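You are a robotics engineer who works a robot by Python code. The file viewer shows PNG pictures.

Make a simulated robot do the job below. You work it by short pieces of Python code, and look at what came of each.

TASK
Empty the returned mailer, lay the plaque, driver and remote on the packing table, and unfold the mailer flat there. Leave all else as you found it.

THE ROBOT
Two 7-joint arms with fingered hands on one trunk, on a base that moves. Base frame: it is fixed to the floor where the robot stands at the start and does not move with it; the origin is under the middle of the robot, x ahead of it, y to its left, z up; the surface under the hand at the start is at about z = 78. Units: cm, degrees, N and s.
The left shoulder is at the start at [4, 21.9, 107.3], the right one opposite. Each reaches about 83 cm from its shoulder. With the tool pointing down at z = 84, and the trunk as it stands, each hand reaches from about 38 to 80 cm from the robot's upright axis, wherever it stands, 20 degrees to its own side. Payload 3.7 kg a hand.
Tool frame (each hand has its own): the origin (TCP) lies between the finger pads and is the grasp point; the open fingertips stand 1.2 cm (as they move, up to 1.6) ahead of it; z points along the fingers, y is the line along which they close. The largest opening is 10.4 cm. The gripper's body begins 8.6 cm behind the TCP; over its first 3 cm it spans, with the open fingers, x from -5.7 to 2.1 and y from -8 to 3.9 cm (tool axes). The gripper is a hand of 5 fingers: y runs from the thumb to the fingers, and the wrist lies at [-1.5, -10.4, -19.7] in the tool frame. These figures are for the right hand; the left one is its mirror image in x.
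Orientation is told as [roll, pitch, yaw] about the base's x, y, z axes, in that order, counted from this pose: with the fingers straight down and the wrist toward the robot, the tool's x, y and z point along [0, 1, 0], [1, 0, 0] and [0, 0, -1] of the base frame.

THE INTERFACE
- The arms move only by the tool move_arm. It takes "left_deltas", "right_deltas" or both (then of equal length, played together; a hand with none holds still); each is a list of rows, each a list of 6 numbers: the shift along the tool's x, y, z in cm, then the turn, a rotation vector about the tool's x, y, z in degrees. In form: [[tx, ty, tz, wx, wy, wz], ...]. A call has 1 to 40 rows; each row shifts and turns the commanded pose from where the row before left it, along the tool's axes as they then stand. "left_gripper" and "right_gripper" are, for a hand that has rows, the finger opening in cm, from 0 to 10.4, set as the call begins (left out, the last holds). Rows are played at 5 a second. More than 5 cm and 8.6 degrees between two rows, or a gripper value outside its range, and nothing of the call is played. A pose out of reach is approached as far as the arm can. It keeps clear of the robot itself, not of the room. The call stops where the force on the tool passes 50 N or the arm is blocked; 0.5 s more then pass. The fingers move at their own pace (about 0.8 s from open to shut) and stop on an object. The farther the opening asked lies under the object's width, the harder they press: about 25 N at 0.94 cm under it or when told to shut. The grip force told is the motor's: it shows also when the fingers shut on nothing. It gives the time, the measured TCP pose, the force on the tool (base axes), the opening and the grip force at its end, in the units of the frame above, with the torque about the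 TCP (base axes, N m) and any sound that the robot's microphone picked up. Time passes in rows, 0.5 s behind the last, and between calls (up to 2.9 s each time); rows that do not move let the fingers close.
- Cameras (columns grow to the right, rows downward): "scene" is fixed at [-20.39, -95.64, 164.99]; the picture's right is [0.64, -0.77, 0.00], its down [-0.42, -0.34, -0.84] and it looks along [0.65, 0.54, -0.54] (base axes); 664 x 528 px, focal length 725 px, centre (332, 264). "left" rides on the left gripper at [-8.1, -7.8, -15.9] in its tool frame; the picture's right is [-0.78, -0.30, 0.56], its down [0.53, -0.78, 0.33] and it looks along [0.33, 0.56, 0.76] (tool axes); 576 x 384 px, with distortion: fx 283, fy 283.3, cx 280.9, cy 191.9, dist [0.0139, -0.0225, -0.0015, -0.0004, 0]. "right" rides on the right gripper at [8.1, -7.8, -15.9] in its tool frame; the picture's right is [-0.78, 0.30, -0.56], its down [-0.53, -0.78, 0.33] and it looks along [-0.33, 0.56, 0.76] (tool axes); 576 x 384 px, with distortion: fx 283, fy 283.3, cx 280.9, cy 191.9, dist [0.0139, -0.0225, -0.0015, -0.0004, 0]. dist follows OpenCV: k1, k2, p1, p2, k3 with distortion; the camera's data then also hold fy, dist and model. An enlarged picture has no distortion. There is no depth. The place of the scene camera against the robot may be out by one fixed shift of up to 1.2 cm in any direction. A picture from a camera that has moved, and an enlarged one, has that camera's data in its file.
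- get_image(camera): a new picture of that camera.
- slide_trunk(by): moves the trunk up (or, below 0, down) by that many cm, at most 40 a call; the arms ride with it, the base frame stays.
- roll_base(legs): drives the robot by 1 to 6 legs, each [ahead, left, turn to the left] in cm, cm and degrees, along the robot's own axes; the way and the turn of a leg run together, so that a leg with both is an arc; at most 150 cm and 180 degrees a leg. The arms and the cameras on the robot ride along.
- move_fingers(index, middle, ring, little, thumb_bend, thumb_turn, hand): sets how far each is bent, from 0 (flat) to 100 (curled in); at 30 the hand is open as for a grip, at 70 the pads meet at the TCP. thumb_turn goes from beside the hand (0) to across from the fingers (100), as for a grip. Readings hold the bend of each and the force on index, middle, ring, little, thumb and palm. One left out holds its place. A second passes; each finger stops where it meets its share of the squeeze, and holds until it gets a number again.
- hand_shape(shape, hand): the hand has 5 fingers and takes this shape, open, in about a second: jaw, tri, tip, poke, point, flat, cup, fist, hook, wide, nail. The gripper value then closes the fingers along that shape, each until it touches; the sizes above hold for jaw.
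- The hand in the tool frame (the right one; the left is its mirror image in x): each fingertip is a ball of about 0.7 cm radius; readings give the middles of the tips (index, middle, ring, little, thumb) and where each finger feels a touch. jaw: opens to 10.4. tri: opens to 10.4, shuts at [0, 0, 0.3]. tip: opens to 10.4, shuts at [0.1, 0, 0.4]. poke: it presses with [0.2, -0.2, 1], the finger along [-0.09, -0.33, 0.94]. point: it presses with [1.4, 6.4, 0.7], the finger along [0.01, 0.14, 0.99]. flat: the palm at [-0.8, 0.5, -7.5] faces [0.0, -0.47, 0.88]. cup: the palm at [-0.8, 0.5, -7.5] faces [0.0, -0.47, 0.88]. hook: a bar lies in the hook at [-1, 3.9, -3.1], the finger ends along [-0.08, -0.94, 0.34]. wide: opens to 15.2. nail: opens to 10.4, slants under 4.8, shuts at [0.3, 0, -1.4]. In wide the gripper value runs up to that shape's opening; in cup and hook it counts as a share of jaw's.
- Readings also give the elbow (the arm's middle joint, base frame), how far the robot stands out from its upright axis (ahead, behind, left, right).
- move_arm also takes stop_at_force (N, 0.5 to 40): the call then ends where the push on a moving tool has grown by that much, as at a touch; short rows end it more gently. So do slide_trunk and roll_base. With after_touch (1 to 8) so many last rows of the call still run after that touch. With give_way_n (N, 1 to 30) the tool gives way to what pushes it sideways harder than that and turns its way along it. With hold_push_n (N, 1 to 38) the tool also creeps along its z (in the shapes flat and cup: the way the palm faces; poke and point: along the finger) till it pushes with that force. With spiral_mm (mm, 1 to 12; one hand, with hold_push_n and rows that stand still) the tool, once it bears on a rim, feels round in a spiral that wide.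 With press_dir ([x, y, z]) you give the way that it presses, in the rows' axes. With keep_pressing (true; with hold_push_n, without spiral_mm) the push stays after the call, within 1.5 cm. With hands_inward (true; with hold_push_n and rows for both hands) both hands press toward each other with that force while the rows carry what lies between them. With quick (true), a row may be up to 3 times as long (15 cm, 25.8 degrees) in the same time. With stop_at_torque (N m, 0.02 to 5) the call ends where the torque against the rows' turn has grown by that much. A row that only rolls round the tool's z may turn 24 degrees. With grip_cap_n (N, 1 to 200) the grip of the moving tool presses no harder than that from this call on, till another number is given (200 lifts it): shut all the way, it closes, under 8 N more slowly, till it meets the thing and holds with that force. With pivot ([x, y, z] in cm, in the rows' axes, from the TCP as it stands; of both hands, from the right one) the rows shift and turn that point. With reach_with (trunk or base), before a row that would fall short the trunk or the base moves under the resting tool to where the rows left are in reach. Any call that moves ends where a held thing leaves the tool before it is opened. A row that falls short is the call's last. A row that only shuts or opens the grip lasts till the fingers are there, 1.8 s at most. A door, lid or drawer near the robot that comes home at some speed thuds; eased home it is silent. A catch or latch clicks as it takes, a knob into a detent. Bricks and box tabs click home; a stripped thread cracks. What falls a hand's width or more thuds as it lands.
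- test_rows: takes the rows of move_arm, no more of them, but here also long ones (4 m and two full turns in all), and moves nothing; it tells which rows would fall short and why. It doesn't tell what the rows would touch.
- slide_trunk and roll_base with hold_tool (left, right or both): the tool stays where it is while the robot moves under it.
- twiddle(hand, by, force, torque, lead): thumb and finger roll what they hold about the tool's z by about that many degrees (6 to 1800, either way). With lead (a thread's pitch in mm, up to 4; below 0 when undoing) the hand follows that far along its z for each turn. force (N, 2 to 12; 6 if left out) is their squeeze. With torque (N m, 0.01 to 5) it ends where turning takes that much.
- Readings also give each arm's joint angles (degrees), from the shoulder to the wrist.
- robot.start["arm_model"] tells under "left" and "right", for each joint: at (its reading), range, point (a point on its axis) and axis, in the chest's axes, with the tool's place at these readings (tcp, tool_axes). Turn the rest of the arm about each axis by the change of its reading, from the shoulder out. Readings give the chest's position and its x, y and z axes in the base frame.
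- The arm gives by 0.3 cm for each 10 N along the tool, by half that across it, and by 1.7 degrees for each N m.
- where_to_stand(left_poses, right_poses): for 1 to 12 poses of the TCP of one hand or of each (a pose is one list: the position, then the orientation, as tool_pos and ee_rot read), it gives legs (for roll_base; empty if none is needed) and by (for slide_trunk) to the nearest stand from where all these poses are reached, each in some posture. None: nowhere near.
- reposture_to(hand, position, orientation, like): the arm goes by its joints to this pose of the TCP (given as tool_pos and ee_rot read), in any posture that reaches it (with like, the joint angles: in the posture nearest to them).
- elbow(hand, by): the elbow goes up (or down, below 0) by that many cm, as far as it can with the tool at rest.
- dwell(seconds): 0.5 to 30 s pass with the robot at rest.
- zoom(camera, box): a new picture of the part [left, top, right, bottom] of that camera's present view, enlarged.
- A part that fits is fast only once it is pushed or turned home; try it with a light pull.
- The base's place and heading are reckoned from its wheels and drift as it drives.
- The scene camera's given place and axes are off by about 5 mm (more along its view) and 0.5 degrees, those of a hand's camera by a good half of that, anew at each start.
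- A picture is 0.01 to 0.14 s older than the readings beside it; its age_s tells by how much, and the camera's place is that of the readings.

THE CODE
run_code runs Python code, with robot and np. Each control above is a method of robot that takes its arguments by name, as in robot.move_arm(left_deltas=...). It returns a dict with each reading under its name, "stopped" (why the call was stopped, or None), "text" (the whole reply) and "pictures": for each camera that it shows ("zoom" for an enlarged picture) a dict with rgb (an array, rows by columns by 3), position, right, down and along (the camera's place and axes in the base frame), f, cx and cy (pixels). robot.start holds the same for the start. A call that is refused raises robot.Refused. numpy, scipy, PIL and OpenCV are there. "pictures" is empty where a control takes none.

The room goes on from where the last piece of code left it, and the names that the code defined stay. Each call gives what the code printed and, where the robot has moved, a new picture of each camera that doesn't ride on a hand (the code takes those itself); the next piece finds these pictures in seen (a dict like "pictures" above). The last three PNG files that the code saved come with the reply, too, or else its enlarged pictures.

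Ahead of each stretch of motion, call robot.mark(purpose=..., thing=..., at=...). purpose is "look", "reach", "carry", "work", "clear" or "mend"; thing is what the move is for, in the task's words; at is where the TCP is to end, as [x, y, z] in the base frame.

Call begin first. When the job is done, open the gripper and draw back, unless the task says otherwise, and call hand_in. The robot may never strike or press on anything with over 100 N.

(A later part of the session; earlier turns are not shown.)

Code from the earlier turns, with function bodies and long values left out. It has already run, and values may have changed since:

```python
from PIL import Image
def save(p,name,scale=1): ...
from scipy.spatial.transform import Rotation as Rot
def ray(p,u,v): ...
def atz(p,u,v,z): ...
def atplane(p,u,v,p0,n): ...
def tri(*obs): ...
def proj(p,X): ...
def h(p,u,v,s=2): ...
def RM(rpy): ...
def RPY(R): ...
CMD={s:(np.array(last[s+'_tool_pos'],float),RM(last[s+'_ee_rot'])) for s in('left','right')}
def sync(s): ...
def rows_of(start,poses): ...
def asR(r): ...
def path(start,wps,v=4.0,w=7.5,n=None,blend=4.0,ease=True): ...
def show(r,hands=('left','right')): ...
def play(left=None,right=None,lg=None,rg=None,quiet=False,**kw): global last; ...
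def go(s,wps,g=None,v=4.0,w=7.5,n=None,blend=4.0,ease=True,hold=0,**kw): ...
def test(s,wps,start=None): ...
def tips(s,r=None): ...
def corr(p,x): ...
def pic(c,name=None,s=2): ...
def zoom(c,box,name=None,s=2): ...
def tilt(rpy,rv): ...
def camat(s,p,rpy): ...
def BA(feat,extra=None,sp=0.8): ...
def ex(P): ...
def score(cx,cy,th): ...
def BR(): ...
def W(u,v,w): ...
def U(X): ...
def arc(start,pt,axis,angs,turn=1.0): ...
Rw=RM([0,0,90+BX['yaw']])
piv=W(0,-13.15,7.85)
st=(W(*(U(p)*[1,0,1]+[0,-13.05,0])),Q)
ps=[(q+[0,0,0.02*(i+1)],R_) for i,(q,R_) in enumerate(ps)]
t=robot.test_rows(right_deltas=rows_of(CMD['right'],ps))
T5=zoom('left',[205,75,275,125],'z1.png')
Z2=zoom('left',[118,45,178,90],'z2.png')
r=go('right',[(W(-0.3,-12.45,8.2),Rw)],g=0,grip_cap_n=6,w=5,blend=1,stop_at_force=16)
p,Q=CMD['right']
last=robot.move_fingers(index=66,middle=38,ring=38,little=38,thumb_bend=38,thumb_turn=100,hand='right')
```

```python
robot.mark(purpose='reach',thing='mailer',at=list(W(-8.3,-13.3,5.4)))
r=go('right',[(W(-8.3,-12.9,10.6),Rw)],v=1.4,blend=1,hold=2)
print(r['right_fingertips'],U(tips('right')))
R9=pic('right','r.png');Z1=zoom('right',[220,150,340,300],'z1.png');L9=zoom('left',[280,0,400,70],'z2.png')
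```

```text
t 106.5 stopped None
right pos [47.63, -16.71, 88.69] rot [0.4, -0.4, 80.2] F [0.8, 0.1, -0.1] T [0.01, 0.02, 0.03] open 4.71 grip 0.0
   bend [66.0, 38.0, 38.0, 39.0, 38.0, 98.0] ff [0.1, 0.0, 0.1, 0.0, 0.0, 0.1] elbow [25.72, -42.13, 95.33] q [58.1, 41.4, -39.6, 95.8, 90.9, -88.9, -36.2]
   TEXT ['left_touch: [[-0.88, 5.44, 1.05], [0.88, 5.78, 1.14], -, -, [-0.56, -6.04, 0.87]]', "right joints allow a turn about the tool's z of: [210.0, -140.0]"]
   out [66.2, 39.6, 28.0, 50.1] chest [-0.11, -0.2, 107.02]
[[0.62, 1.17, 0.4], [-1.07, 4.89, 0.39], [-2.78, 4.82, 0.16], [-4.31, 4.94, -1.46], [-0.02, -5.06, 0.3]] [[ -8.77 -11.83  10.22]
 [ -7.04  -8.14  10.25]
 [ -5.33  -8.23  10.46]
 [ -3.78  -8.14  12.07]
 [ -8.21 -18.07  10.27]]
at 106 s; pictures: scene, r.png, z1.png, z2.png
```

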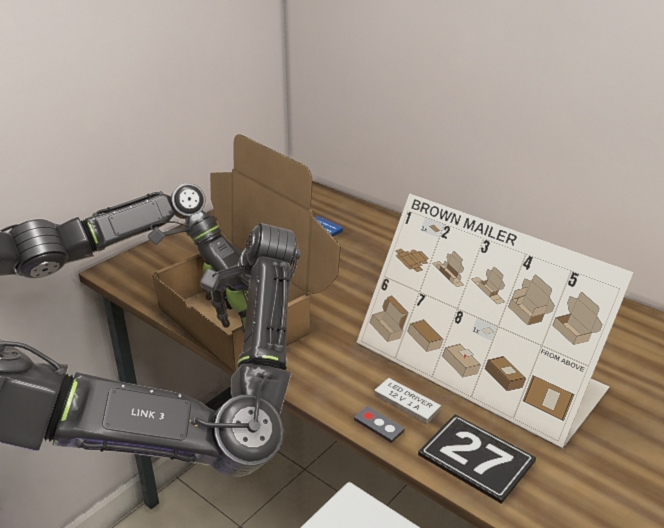

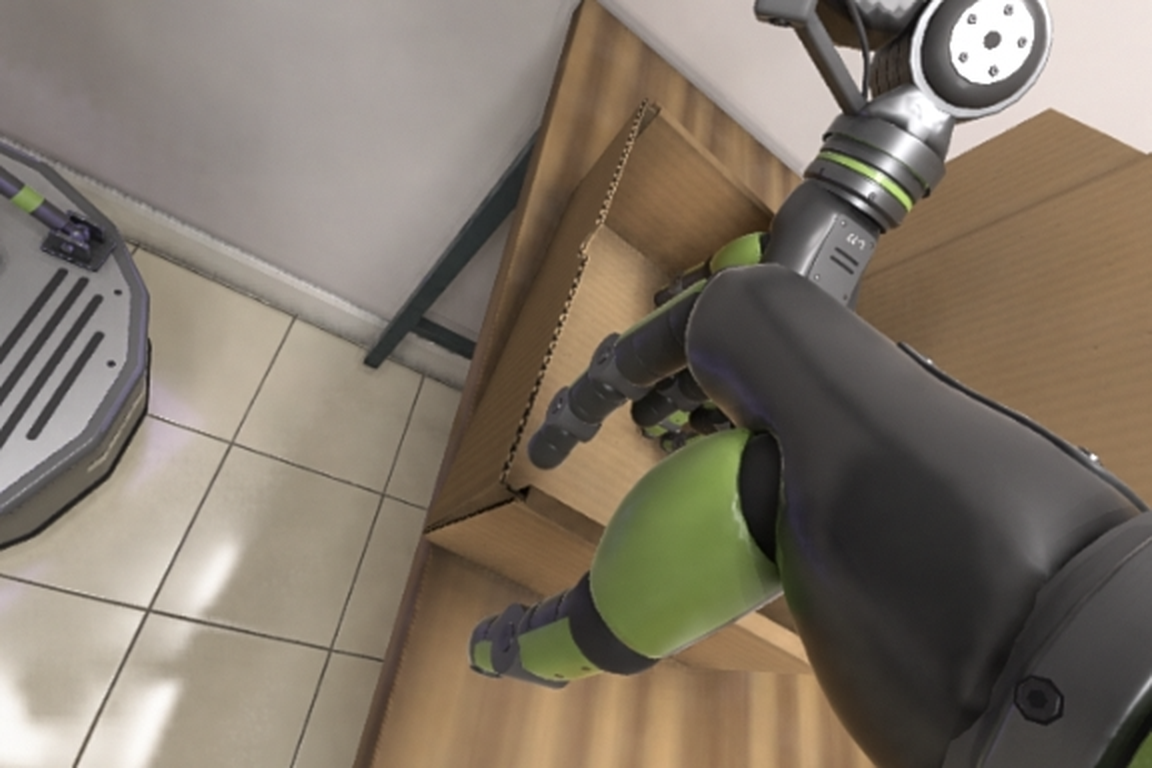

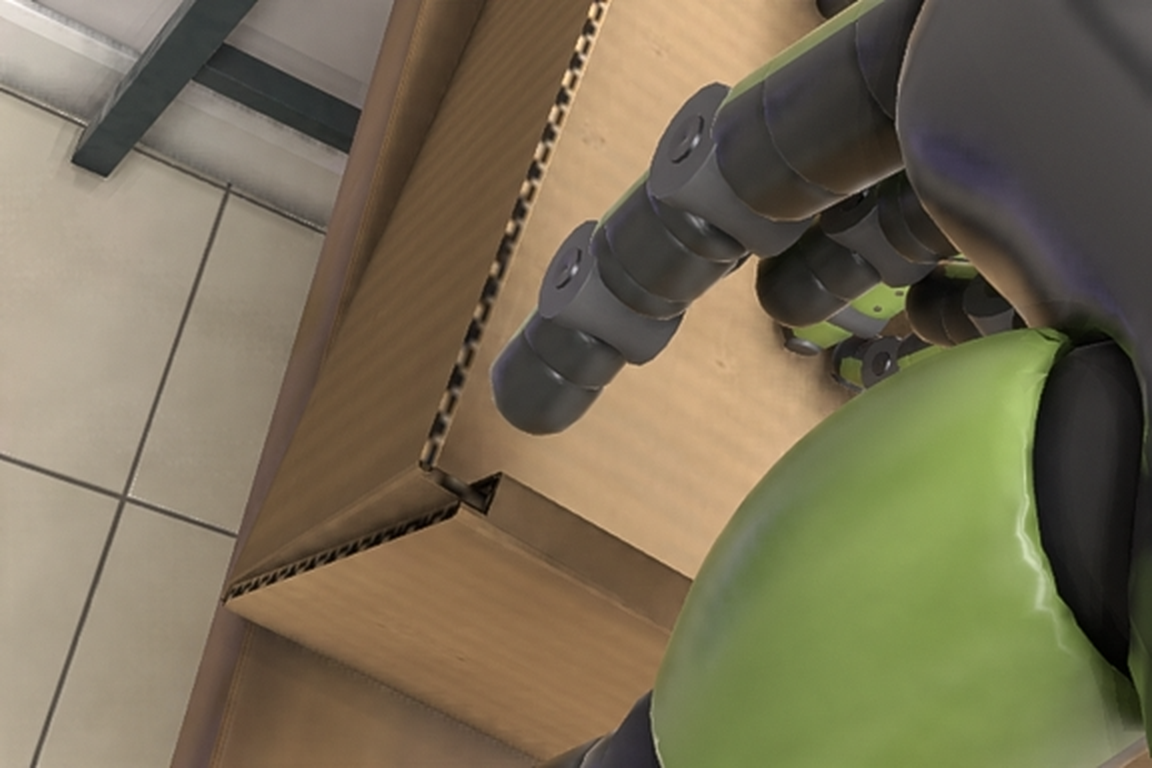

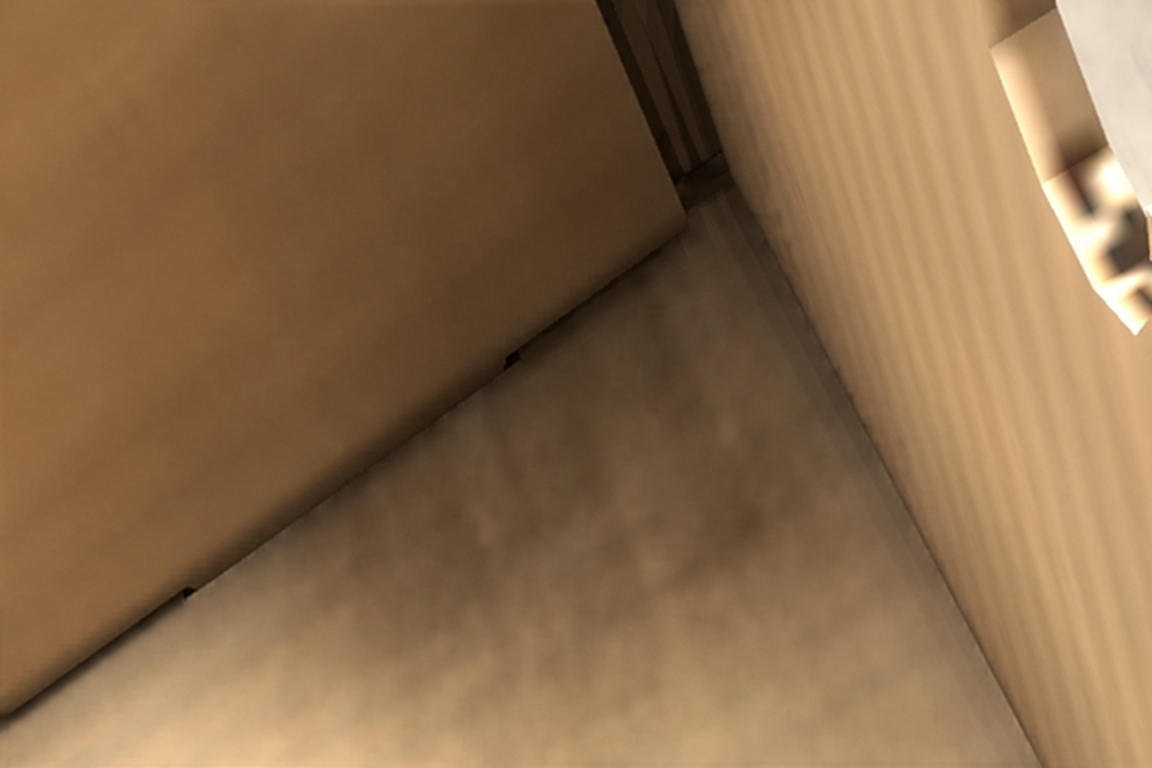

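```python
print('tip px',proj(Z1,tips('right')[0])*2)
for nm,u,v in[('inner panel top corner',501,472),('strip/outer',486,514),('outer corner',460,501),('front wall inner top end',434,466),('fw outer',420,464),('fw inner far',607,3),('strip far',690,580)]:
    print(nm,U(atz(*h(Z1,u,v),86.8)))
print('bottom',U(atz(*h(Z1,224,601),78.08)))
print('L: inner bottom corner',U(atz(*h(L9,689,228),78.4)),'floor corner',U(atz(*h(L9,733,180),78.37)),U(atz(*h(L9,1043,765),78.37)))
```

```text
tip px [[547.67 397.82]]
inner panel top corner [ -8.37 -12.41   8.72]
strip/outer [ -8.37 -13.08   8.72]
outer corner [ -8.81 -13.1    8.72]
front wall inner top end [ -9.36 -12.84   8.72]
fw outer [ -9.56 -12.92   8.72]
fw inner far [-9.46 -3.81  8.72]
strip far [ -4.81 -12.38   8.72]
bottom [ -8.72 -13.29   0.  ]
L: inner bottom corner [ -8.05 -12.67   0.32] floor corner [ -8.53 -12.91   0.29] [-8.59 -5.05  0.29]
at 106 s; pictures: none, as the robot has not moved
```

```python
Z2b=zoom('left',[118,45,178,90])
a=Z2['rgb'].astype(float);b=Z2b['rgb'].astype(float)
im=np.concatenate([a[100:260,60:300],b[100:260,60:300]],1)
Image.fromarray(im.astype(np.uint8)).resize((480*3,160*3),Image.LANCZOS).save('c.png')
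T5b=zoom('left',[205,75,275,125])
im=np.concatenate([T5['rgb'][80:350,40:420],T5b['rgb'][80:350,40:420]],0).astype(float)
im=np.clip((im/255)**0.6*255,0,255).astype(np.uint8)
Image.fromarray(im).resize((380*2,540*2),Image.LANCZOS).save('d.png')
print(Z2['position'],Z2b['position'])
```

```text
[51.72  6.59 94.94] [51.61  6.58 94.91]
at 106 s; pictures: c.png, d.png
```

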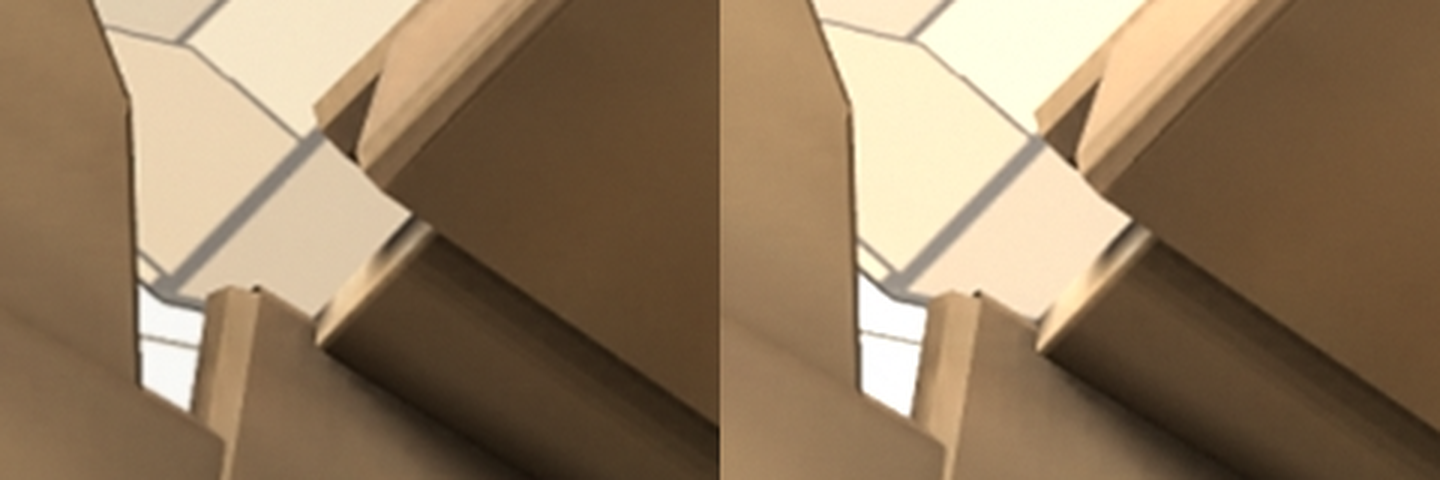

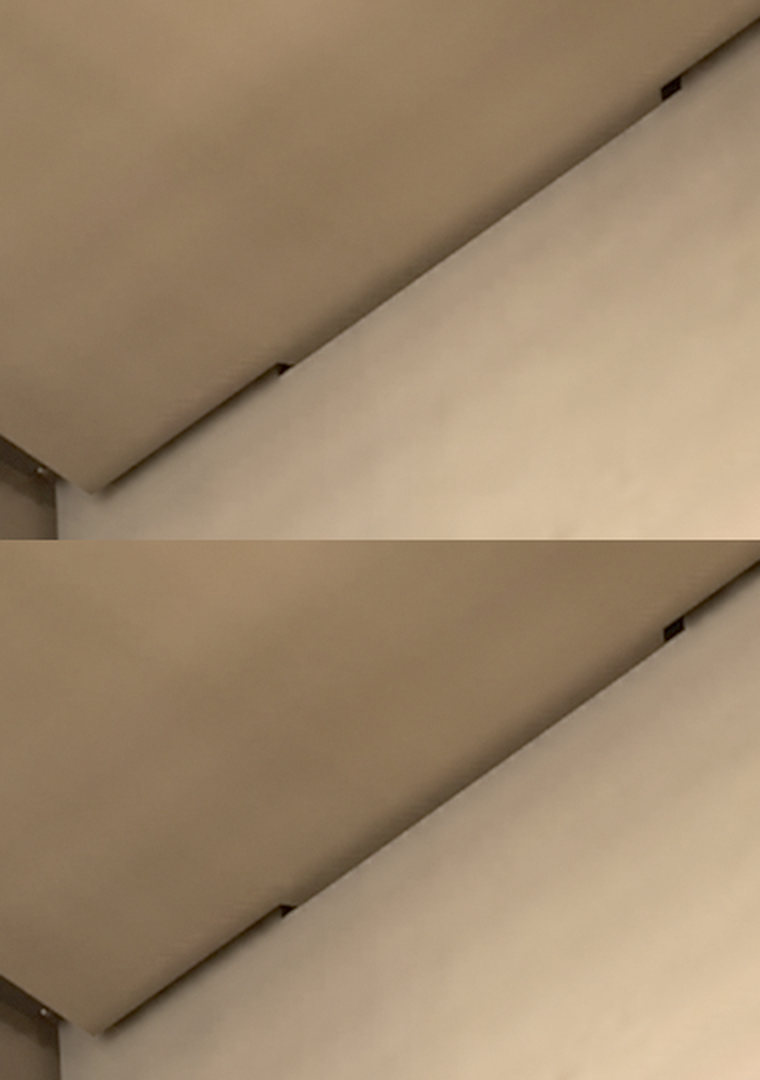

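```python
def rollR(a,R=None): return Rot.from_rotvec(BR()[:,0]*a,degrees=True).as_matrix()@(Rw if R is None else R)
robot.mark(purpose='reach',thing='mailer',at=list(W(-0.8,-13.1,7.9)))
ps=path(CMD['right'],[(W(-1.5,-12.6,11.8),rollR(-14)),(W(-0.8,-13.0,10.3),rollR(-18))],v=1.5,w=4,blend=1)
t=robot.test_rows(right_deltas=rows_of(CMD['right'],ps));print(t['text'][:200])
r=play(right=ps,rg=4.0,quiet=True);print(r['right_shape'],r['right_fingertips'])
p0=W(-0.8,-13.05,7.9)
go('right',[(p0,rollR(-18))],v=1.2,blend=0.8,quiet=True)
r=play(right=[(p0,rollR(-18))]*3,rg=0,grip_cap_n=200)
print(U(tips('right')))
T5=zoom('left',[205,75,275,125],'z1.png');T1=zoom('left',[120,0,360,130],'z2.png')
```

```text
every row is in reach
right fingertips at the last pose, as now bent (base frame): [[54.5, -17.0, 87.7], [56.8, -13.8, 86.6], [58.3, -14.0, 86.8], [60.0, -13.8, 88.3], [54.1, -22.9, 89.6]]
wide [[0.53, 2.7, 0.39], [-1.16, 2.69, 0.4], [-2.64, 2.78, 0.05], [-4.28, 2.92, -1.19], [0.02, -2.7, 0.28]]
t 112.5 stopped None
right pos [55.0, -18.14, 85.86] rot [0.4, 17.3, 80.3] F [-0.6, 1.5, -0.8] T [0.12, -0.02, 0.18] open 0.75 grip 25.1
   bend [65.0, 65.0, 66.0, 70.0, 70.0, 100.0] ff [12.4, 5.7, 4.0, 1.2, 21.6, 0.1] elbow [31.53, -35.54, 98.66] q [70.7, 28.4, -51.8, 71.0, 78.0, -96.6, -44.7]
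   TEXT ['left_touch: [[-0.92, 5.48, 0.96], [0.87, 5.75, 1.09], -, -, [-0.54, -6.15, 0.87]]', 'right_touch: [[0.56, 0.87, 0.45], [-1.21, 0.95, 0.41], [-2.69, 0.87, 0.21], [-4.26, 0.48, -1.12], [-0.09, -0.25, 0.1]]', "right joints allow a turn about the tool's z of: [200.0, -50.0]"]
   out [66.3, 39.6, 28.0, 43.6] chest [-0.12, -0.1, 107.09]
[[ -1.3  -12.1    6.98]
 [  0.46 -12.07   7.1 ]
 [  2.   -12.07   7.4 ]
 [  3.69 -12.04   8.63]
 [ -0.6  -13.89   7.78]]
at 112 s; pictures: scene, z1.png, z2.png
```

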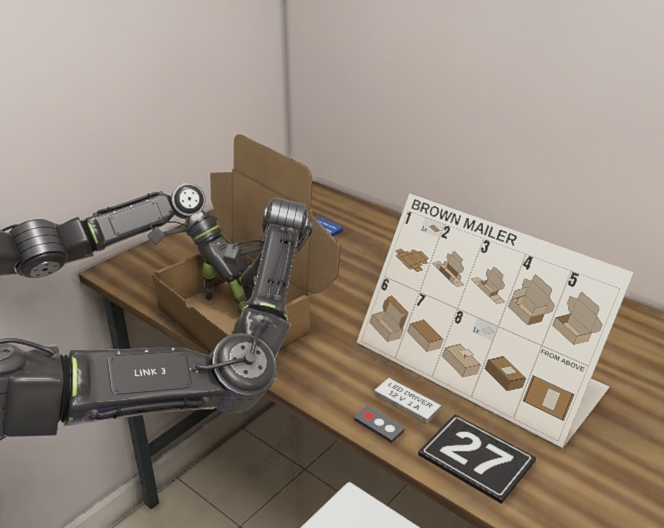

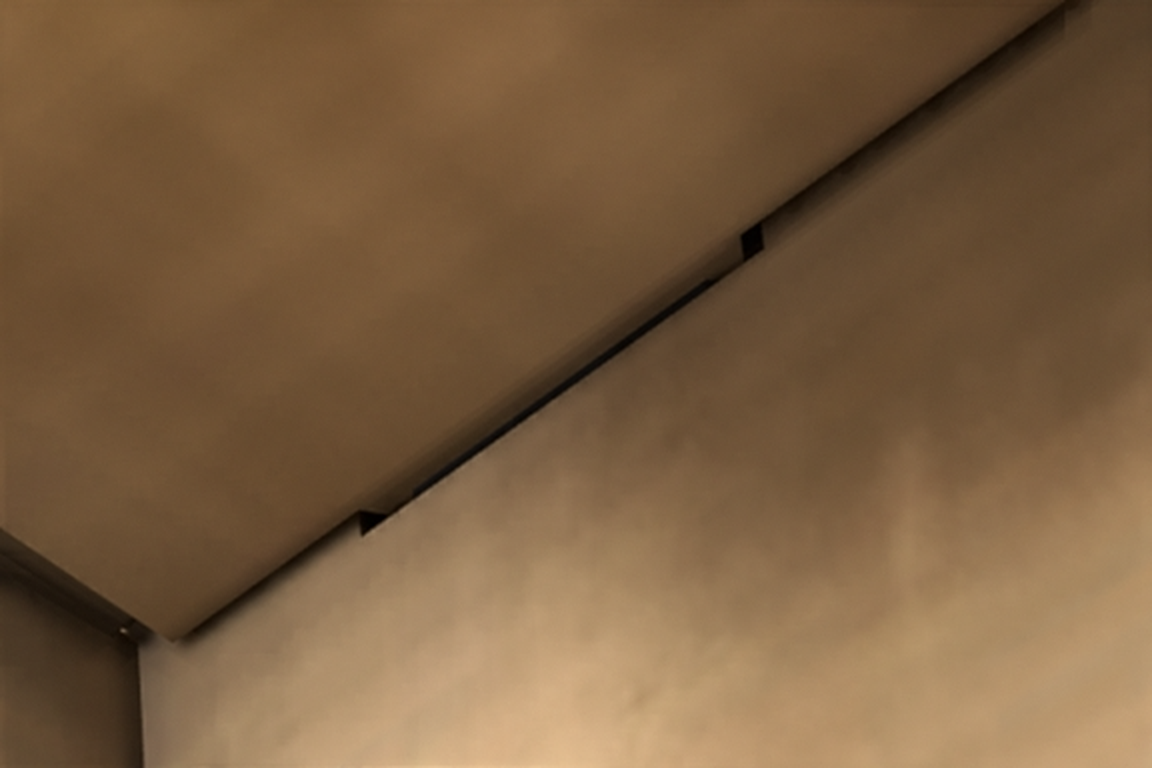

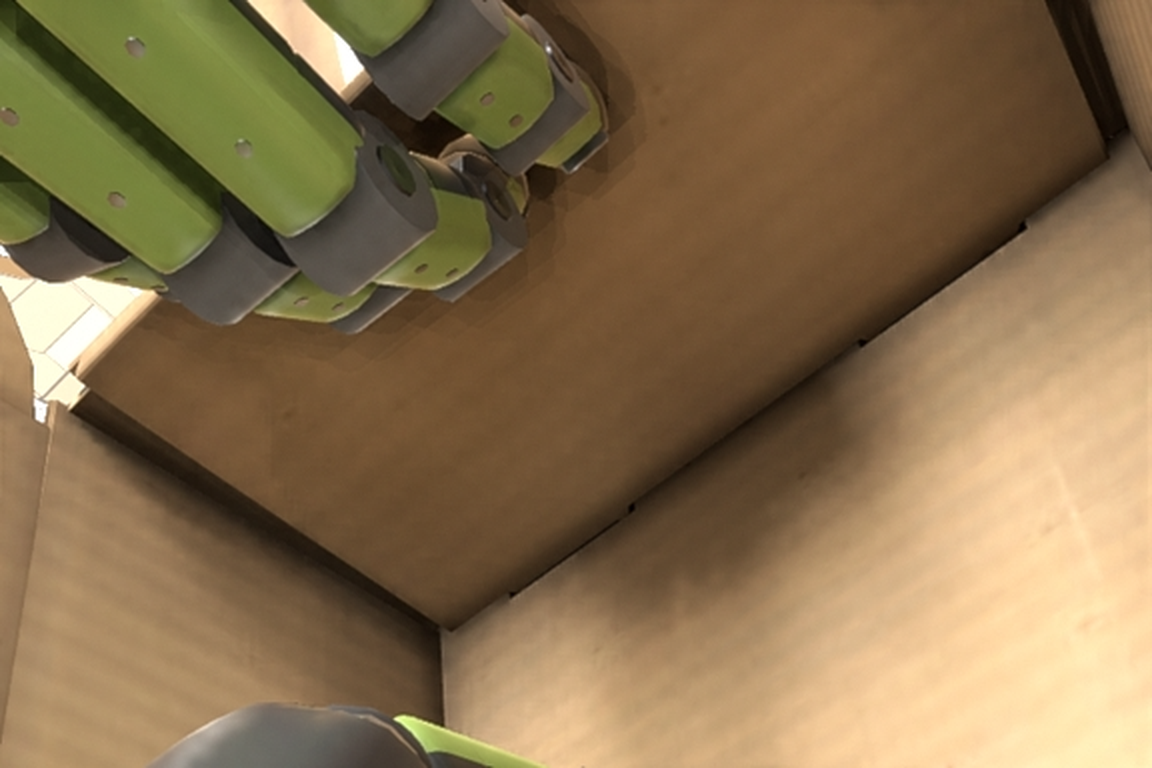

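```python
piv=W(0,-13.0,7.4)
st=CMD['right']
ps=arc(st,piv,BR()[:,0],np.arange(4,36.1,4))
ps=[(q+[0,0,0.03*(i+1)],R_) for i,(q,R_) in enumerate(ps)]
robot.mark(purpose='work',thing='mailer',at=list(ps[-1][0]))
r=play(right=ps,stop_at_force=20)
print(r['left_force'],U(tips('right')))
T5=zoom('left',[205,75,275,125],'z1.png');T1=zoom('left',[120,0,360,130],'z2.png');Z2=zoom('left',[118,45,178,90],'z3.png')
```

```text
t 114.8 stopped None
right pos [54.85, -18.54, 85.84] rot [0.2, -17.9, 80.9] F [0.9, 2.8, -5.3] T [-0.37, -0.04, 0.38] open 0.73 grip 25.1
   bend [65.0, 64.0, 64.0, 66.0, 71.0, 100.0] ff [12.6, 5.5, 5.7, 7.2, 26.9, 0.0] elbow [26.22, -39.71, 93.24] q [54.6, 36.4, -33.4, 71.9, 100.1, -83.0, -60.8]
   TEXT ['left_touch: [[-0.93, 5.44, 1.03], [0.85, 5.78, 1.06], -, -, [-0.6, -6.15, 0.88]]', 'right_touch: [[0.57, 1.01, 0.32], [-1.2, 0.97, 0.29], [-2.85, 1.07, -0.02], [-4.32, 1.19, -1.0], [-0.02, -0.07, 0.3]]', "right joints allow a turn about the tool's z of: [230.0, -100.0]"]
   out [66.3, 39.6, 28.0, 47.5] chest [-0.09, -0.17, 106.92]
[-3.2, -2.4, 31.7] [[ -1.4  -12.27   7.76]
 [  0.48 -12.23   7.82]
 [  2.05 -12.22   8.08]
 [  3.58 -12.63   9.4 ]
 [ -0.8  -14.04   7.38]]
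at 115 s; pictures: scene, z1.png, z2.png, z3.png
```

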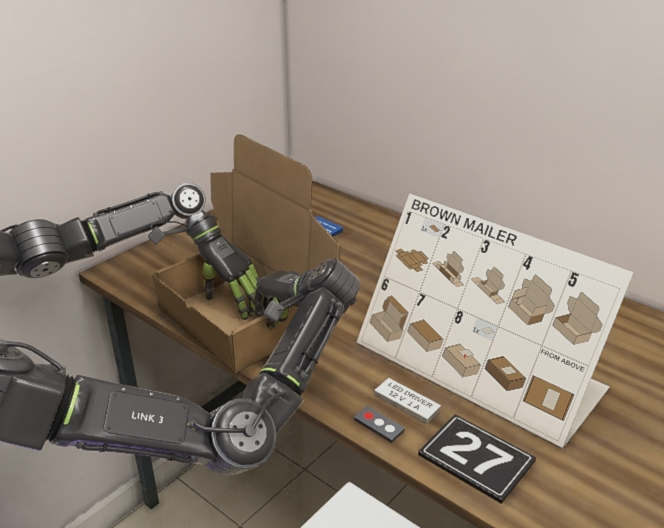

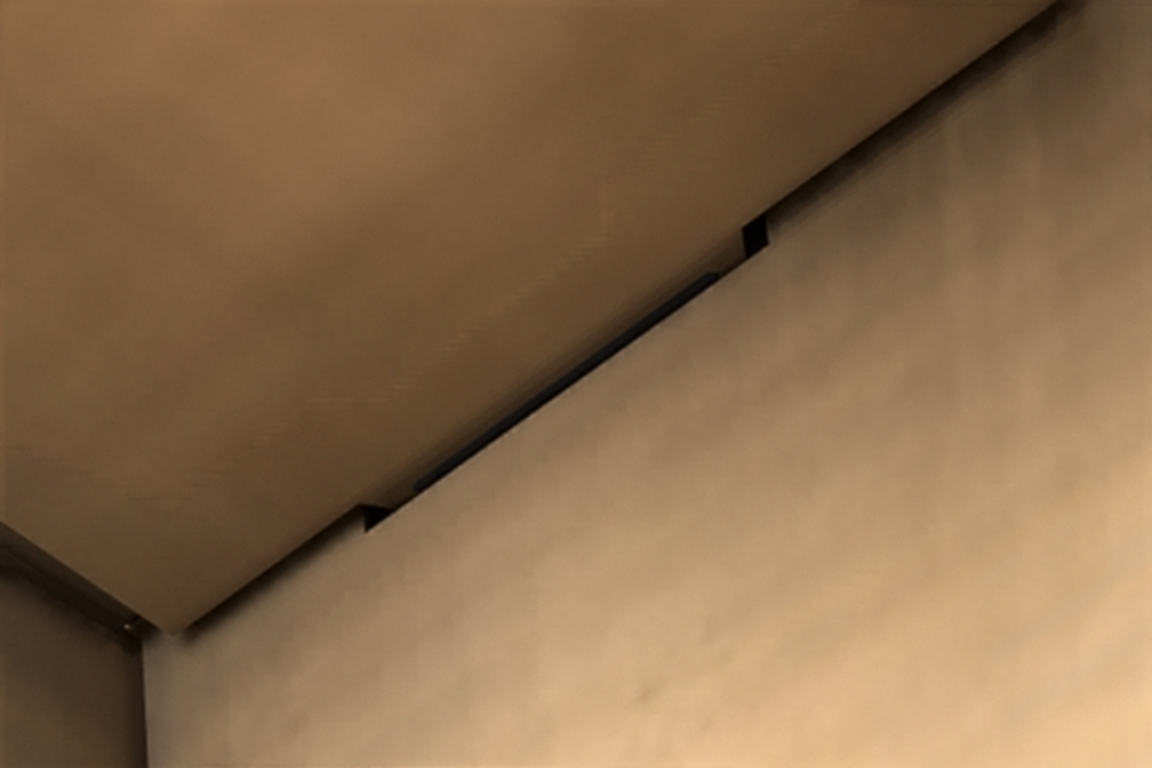

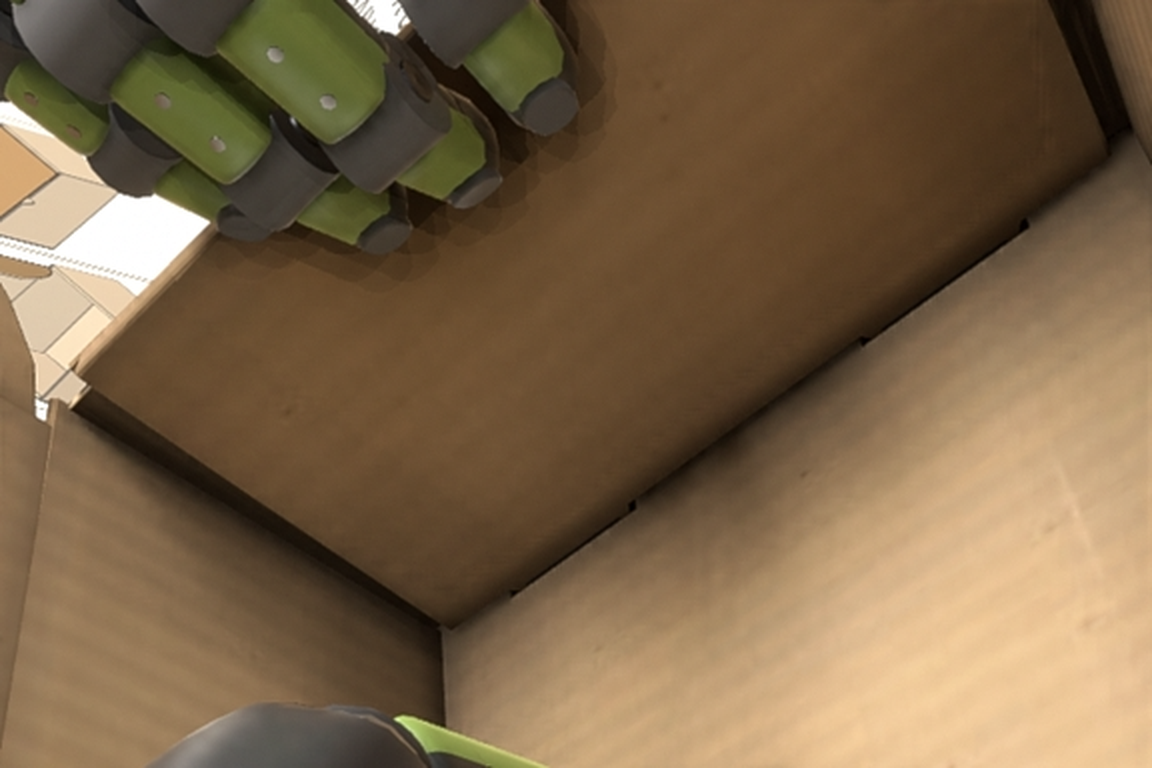

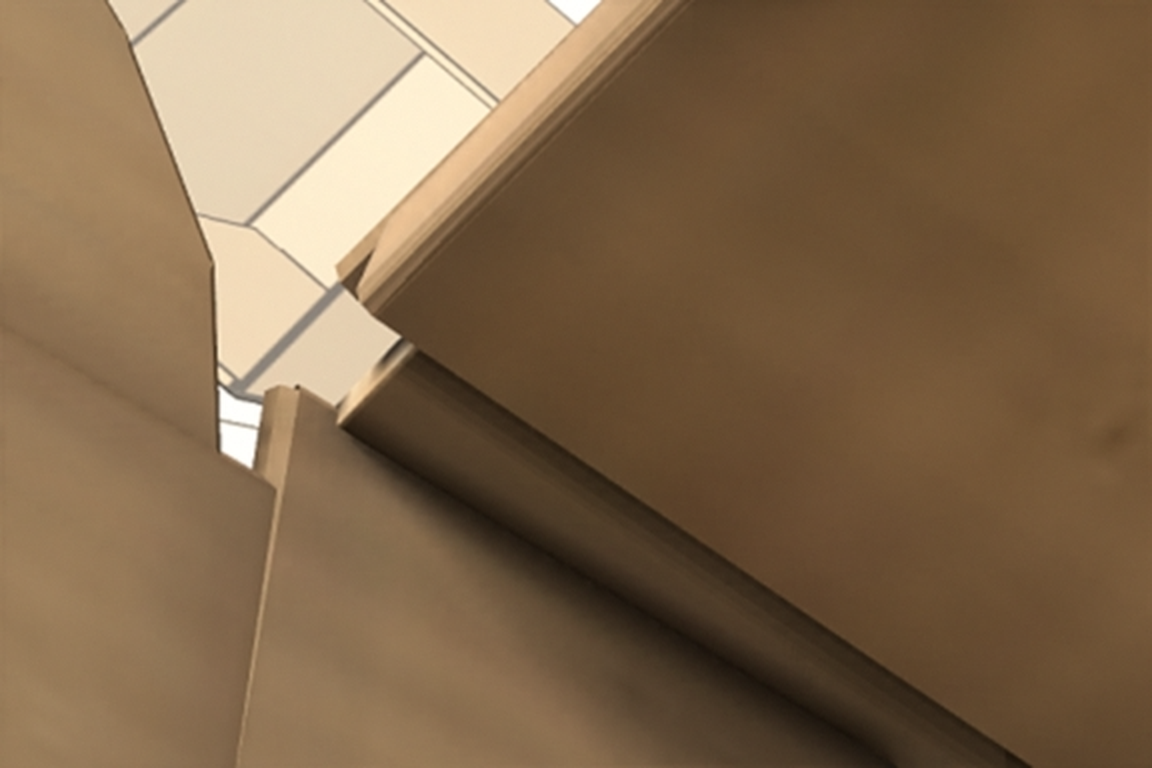

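```python
def bright(p,name,g=0.55,s=2):
    im=np.clip((p['rgb']/255.)**g*255,0,255).astype(np.uint8)
    Image.fromarray(im).resize((im.shape[1]*s,im.shape[0]*s),Image.LANCZOS).save(name)
Ta=zoom('left',[212,84,257,114]);bright(Ta,'z1.png')
Tb=zoom('left',[288,30,338,63]);bright(Tb,'z2.png')
R9=pic('right','r.png')
```

```text
at 115 s; pictures: z1.png, z2.png, r.png
```

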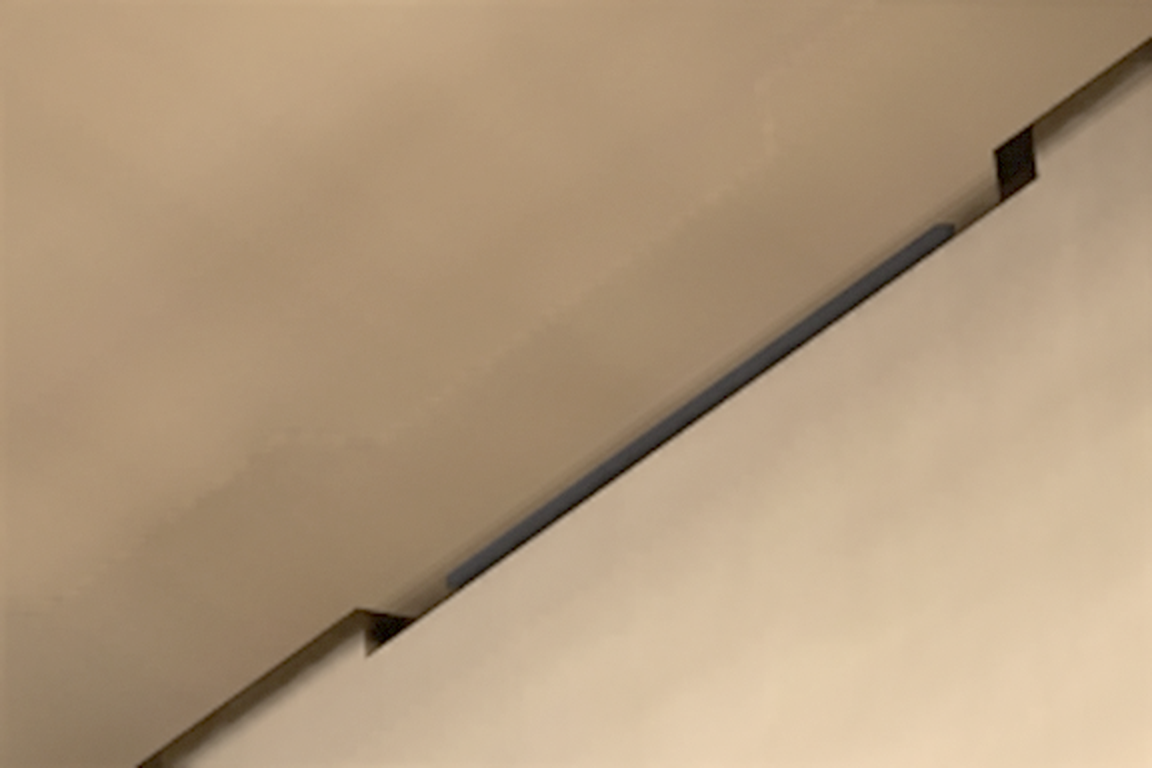

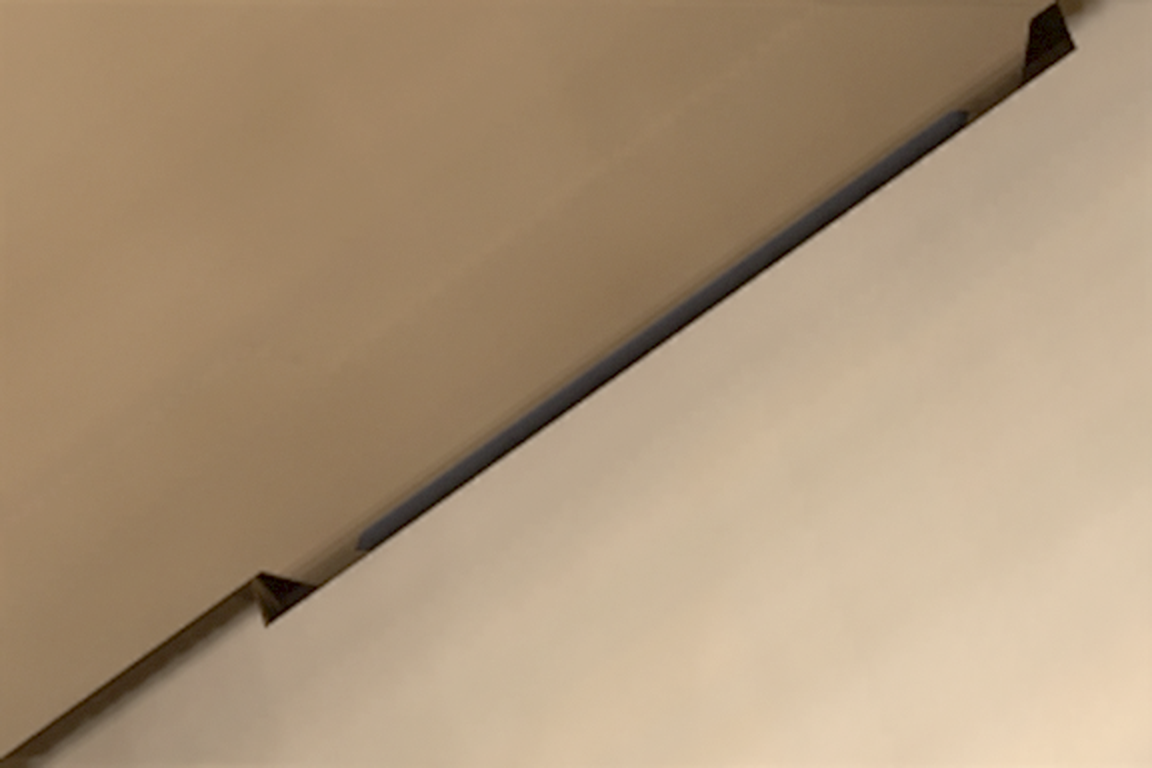

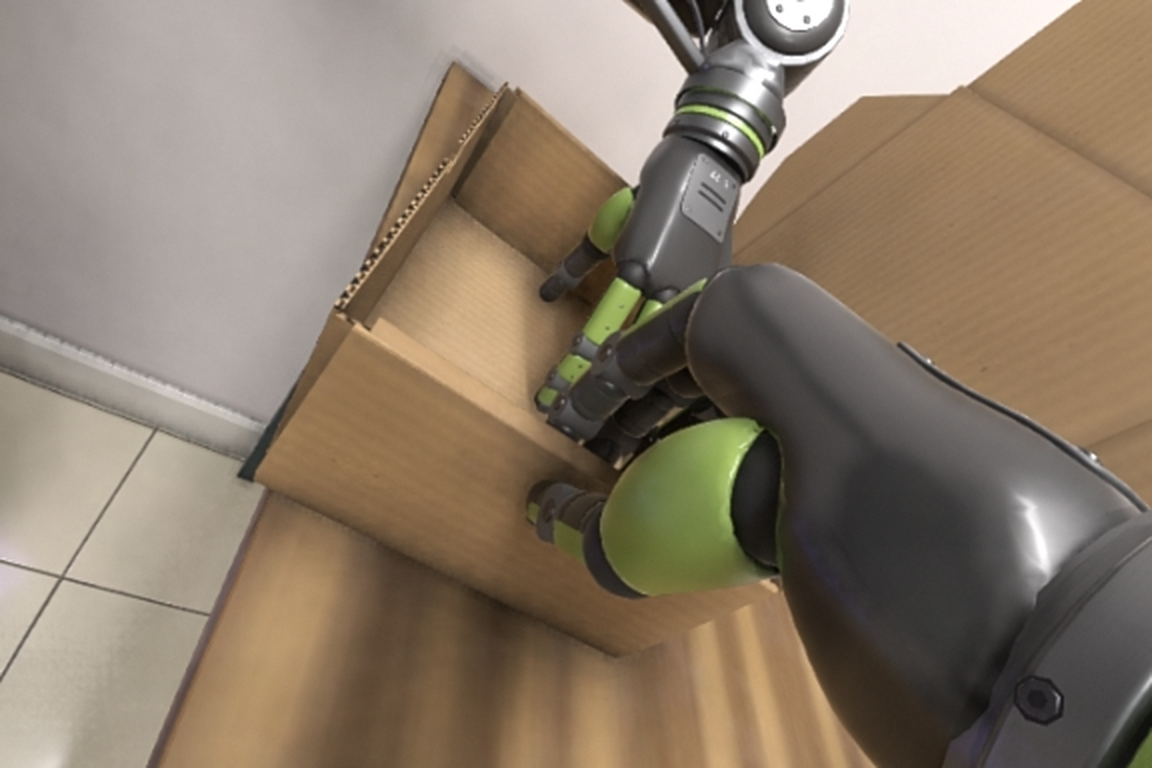

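```python
piv=W(0,-13.1,7.55)
st=CMD['right']
ps=arc(st,piv,BR()[:,0],np.arange(3,18.1,3))
ps=[(q+[0,0,0.02*(i+1)],R_) for i,(q,R_) in enumerate(ps)]
robot.mark(purpose='work',thing='mailer',at=list(ps[-1][0]))
r=play(right=ps,stop_at_force=20)
print(r['left_force'],U(tips('right')))
Ta=zoom('left',[212,84,257,114]);bright(Ta,'z1.png');T1=zoom('left',[120,0,360,130],'z2.png');Z2=zoom('left',[118,45,178,90],'z3.png')
```

```text
t 116.5 stopped None
right pos [54.87, -18.51, 85.82] rot [0.2, -35.2, 81.0] F [1.1, 5.1, 0.7] T [-0.71, 0.05, 0.59] open 0.85 grip 25.2
   bend [65.0, 64.0, 63.0, 65.0, 73.0, 100.0] ff [18.5, 7.2, 9.7, 15.7, 36.8, 0.1] elbow [24.56, -39.37, 90.34] q [46.8, 34.7, -24.0, 66.8, 111.5, -81.6, -71.9]
   TEXT ['left_touch: [[-0.93, 5.49, 1.0], [0.85, 5.65, 1.07], -, -, [-0.36, -6.1, 0.94]]', 'right_touch: [[0.64, 1.47, -0.31], [-1.19, 1.09, 0.18], [-2.87, 1.28, -0.08], [-4.53, 1.49, -0.6], [0.02, -0.14, 0.41]]', "right joints allow a turn about the tool's z of: [240.0, -90.0]"]
   out [66.3, 39.6, 28.1, 46.8] chest [-0.12, -0.13, 106.92]
[-2.7, -2.4, 31.0] [[ -1.33 -12.29   8.26]
 [  0.47 -12.08   8.29]
 [  2.04 -12.26   8.61]
 [  3.55 -13.01   9.56]
 [ -0.7  -14.1    7.22]]
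at 116 s; pictures: scene, z1.png, z2.png, z3.png
```

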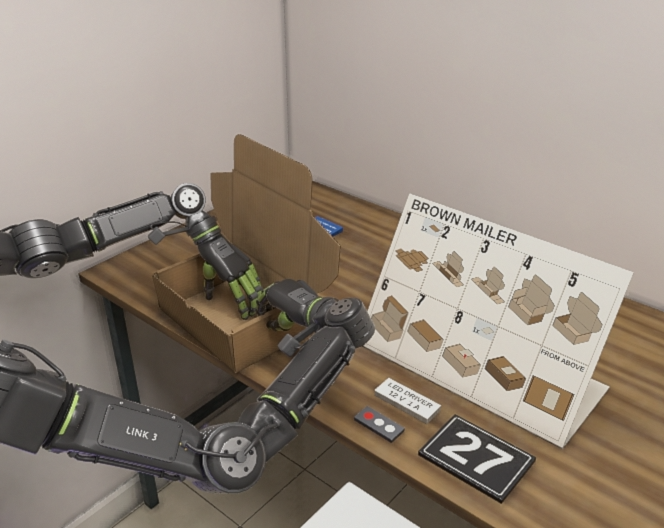

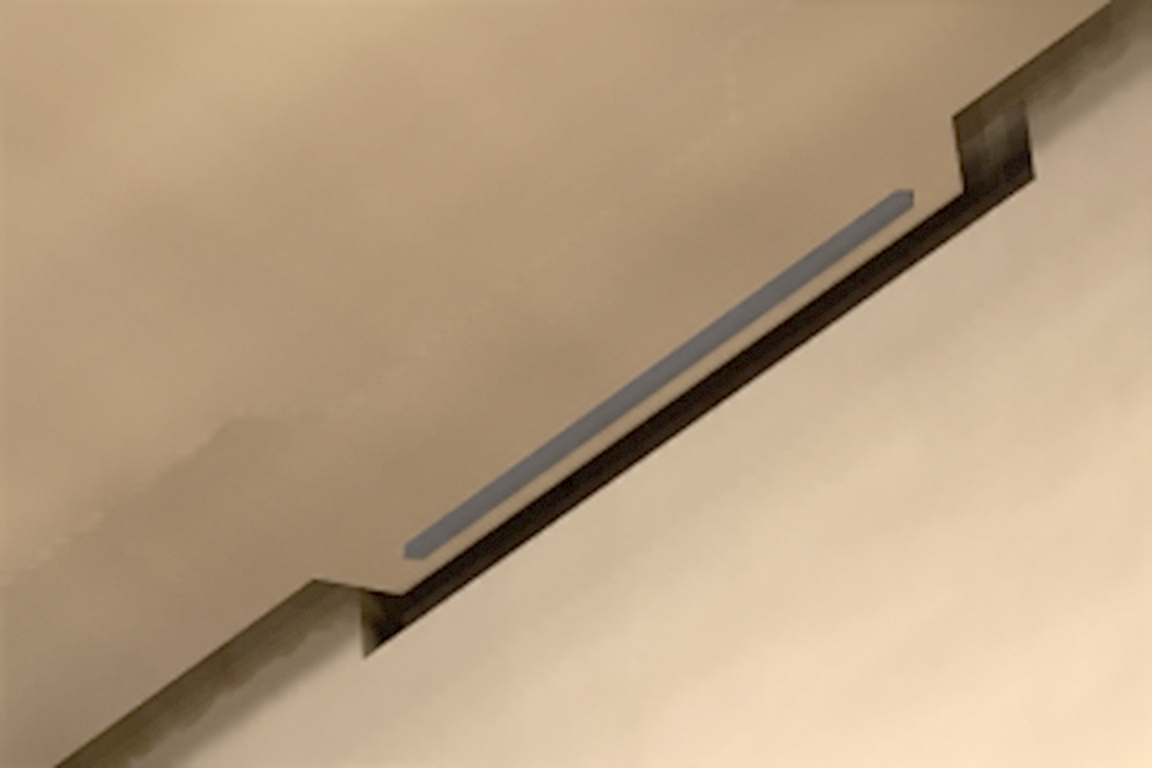

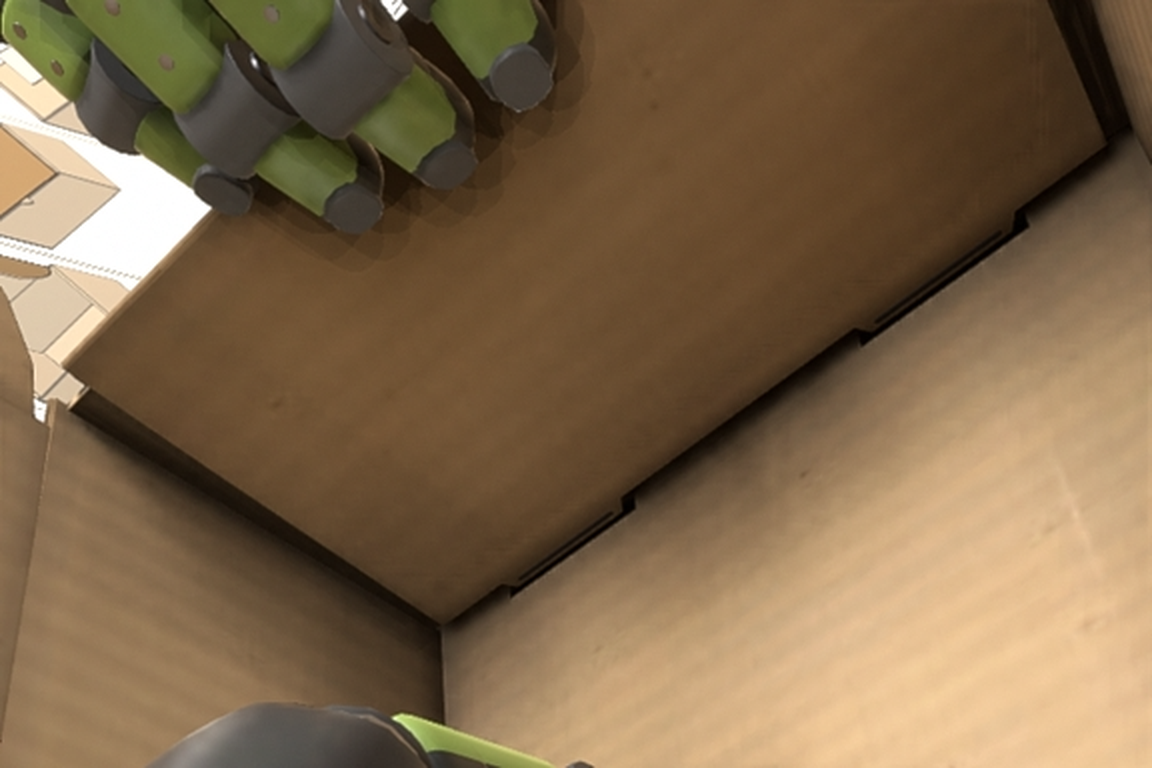

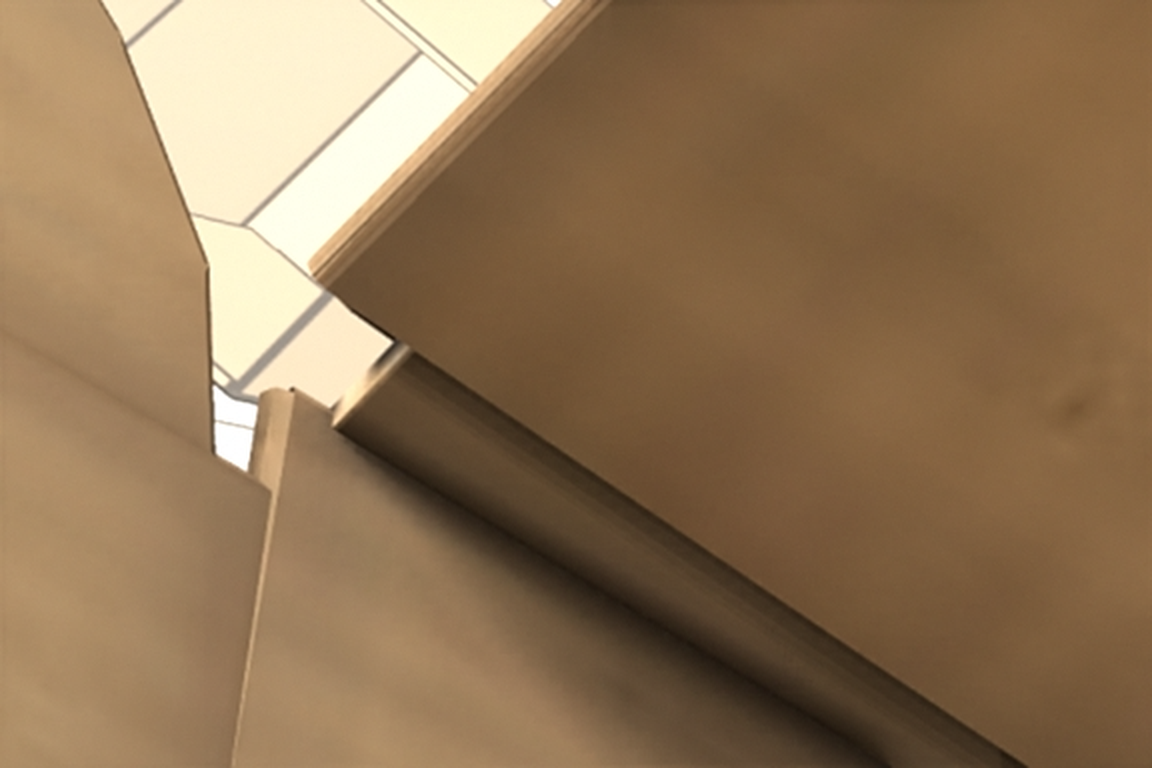

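```python
piv=W(0,-13.35,8.3)
st=CMD['right']
ps=arc(st,piv,BR()[:,0],np.arange(2.5,20.1,2.5))
ps=[(q+BR()@np.array([0,-0.13*(i+1),0.04*(i+1)]),R_) for i,(q,R_) in enumerate(ps)]
t=robot.test_rows(right_deltas=rows_of(CMD['right'],ps));print(t['text'][:200])
robot.mark(purpose='work',thing='mailer',at=list(ps[-1][0]))
r=play(right=ps,stop_at_force=18)
print(r['left_force'],U(tips('right')))
T1=zoom('left',[120,0,360,160],'z2.png');R9=pic('right','r.png')
```

```text
every row is in reach
right fingertips at the last pose, as now bent (base frame): [[54.2, -18.3, 87.4], [56.0, -18.6, 87.4], [57.6, -19.0, 87.7], [58.9, -20.3, 88.2], [54.6, -19.7, 85.8]]
t 118.6 stopped None
right pos [54.66, -19.22, 86.48] rot [0.0, -56.2, 80.3] F [-0.5, 6.1, 2.6] T [-0.22, -0.11, 0.15] open 0.62 grip 22.3
   bend [62.0, 61.0, 63.0, 70.0, 70.0, 100.0] ff [12.3, 7.1, 5.5, 0.5, 18.7, 0.0] elbow [23.36, -37.29, 87.3] q [40.7, 30.1, -13.4, 57.6, 124.3, -85.6, -83.8]
   TEXT ['left_touch: [[-0.86, 5.56, 0.98], [0.77, 5.69, 1.01], -, -, [-0.42, -5.87, 0.91]]', 'right_touch: [[0.59, 1.21, 0.48], [-1.05, 1.12, 0.6], [-2.81, 1.18, 0.1], [-4.58, 0.84, -0.5], [0.0, -0.73, 0.76]]', "right joints allow a turn about the tool's z of: [70.0, -40.0]"]
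   out [66.2, 39.7, 28.1, 45.7] chest [-0.18, -0.05, 107.03]
[-1.3, -3.7, 30.7] [[ -1.45 -13.07   9.47]
 [  0.29 -12.99   9.47]
 [  1.93 -13.52   9.73]
 [  3.31 -14.88   9.81]
 [ -0.81 -14.58   7.34]]
at 119 s; pictures: scene, z2.png, r.png
```

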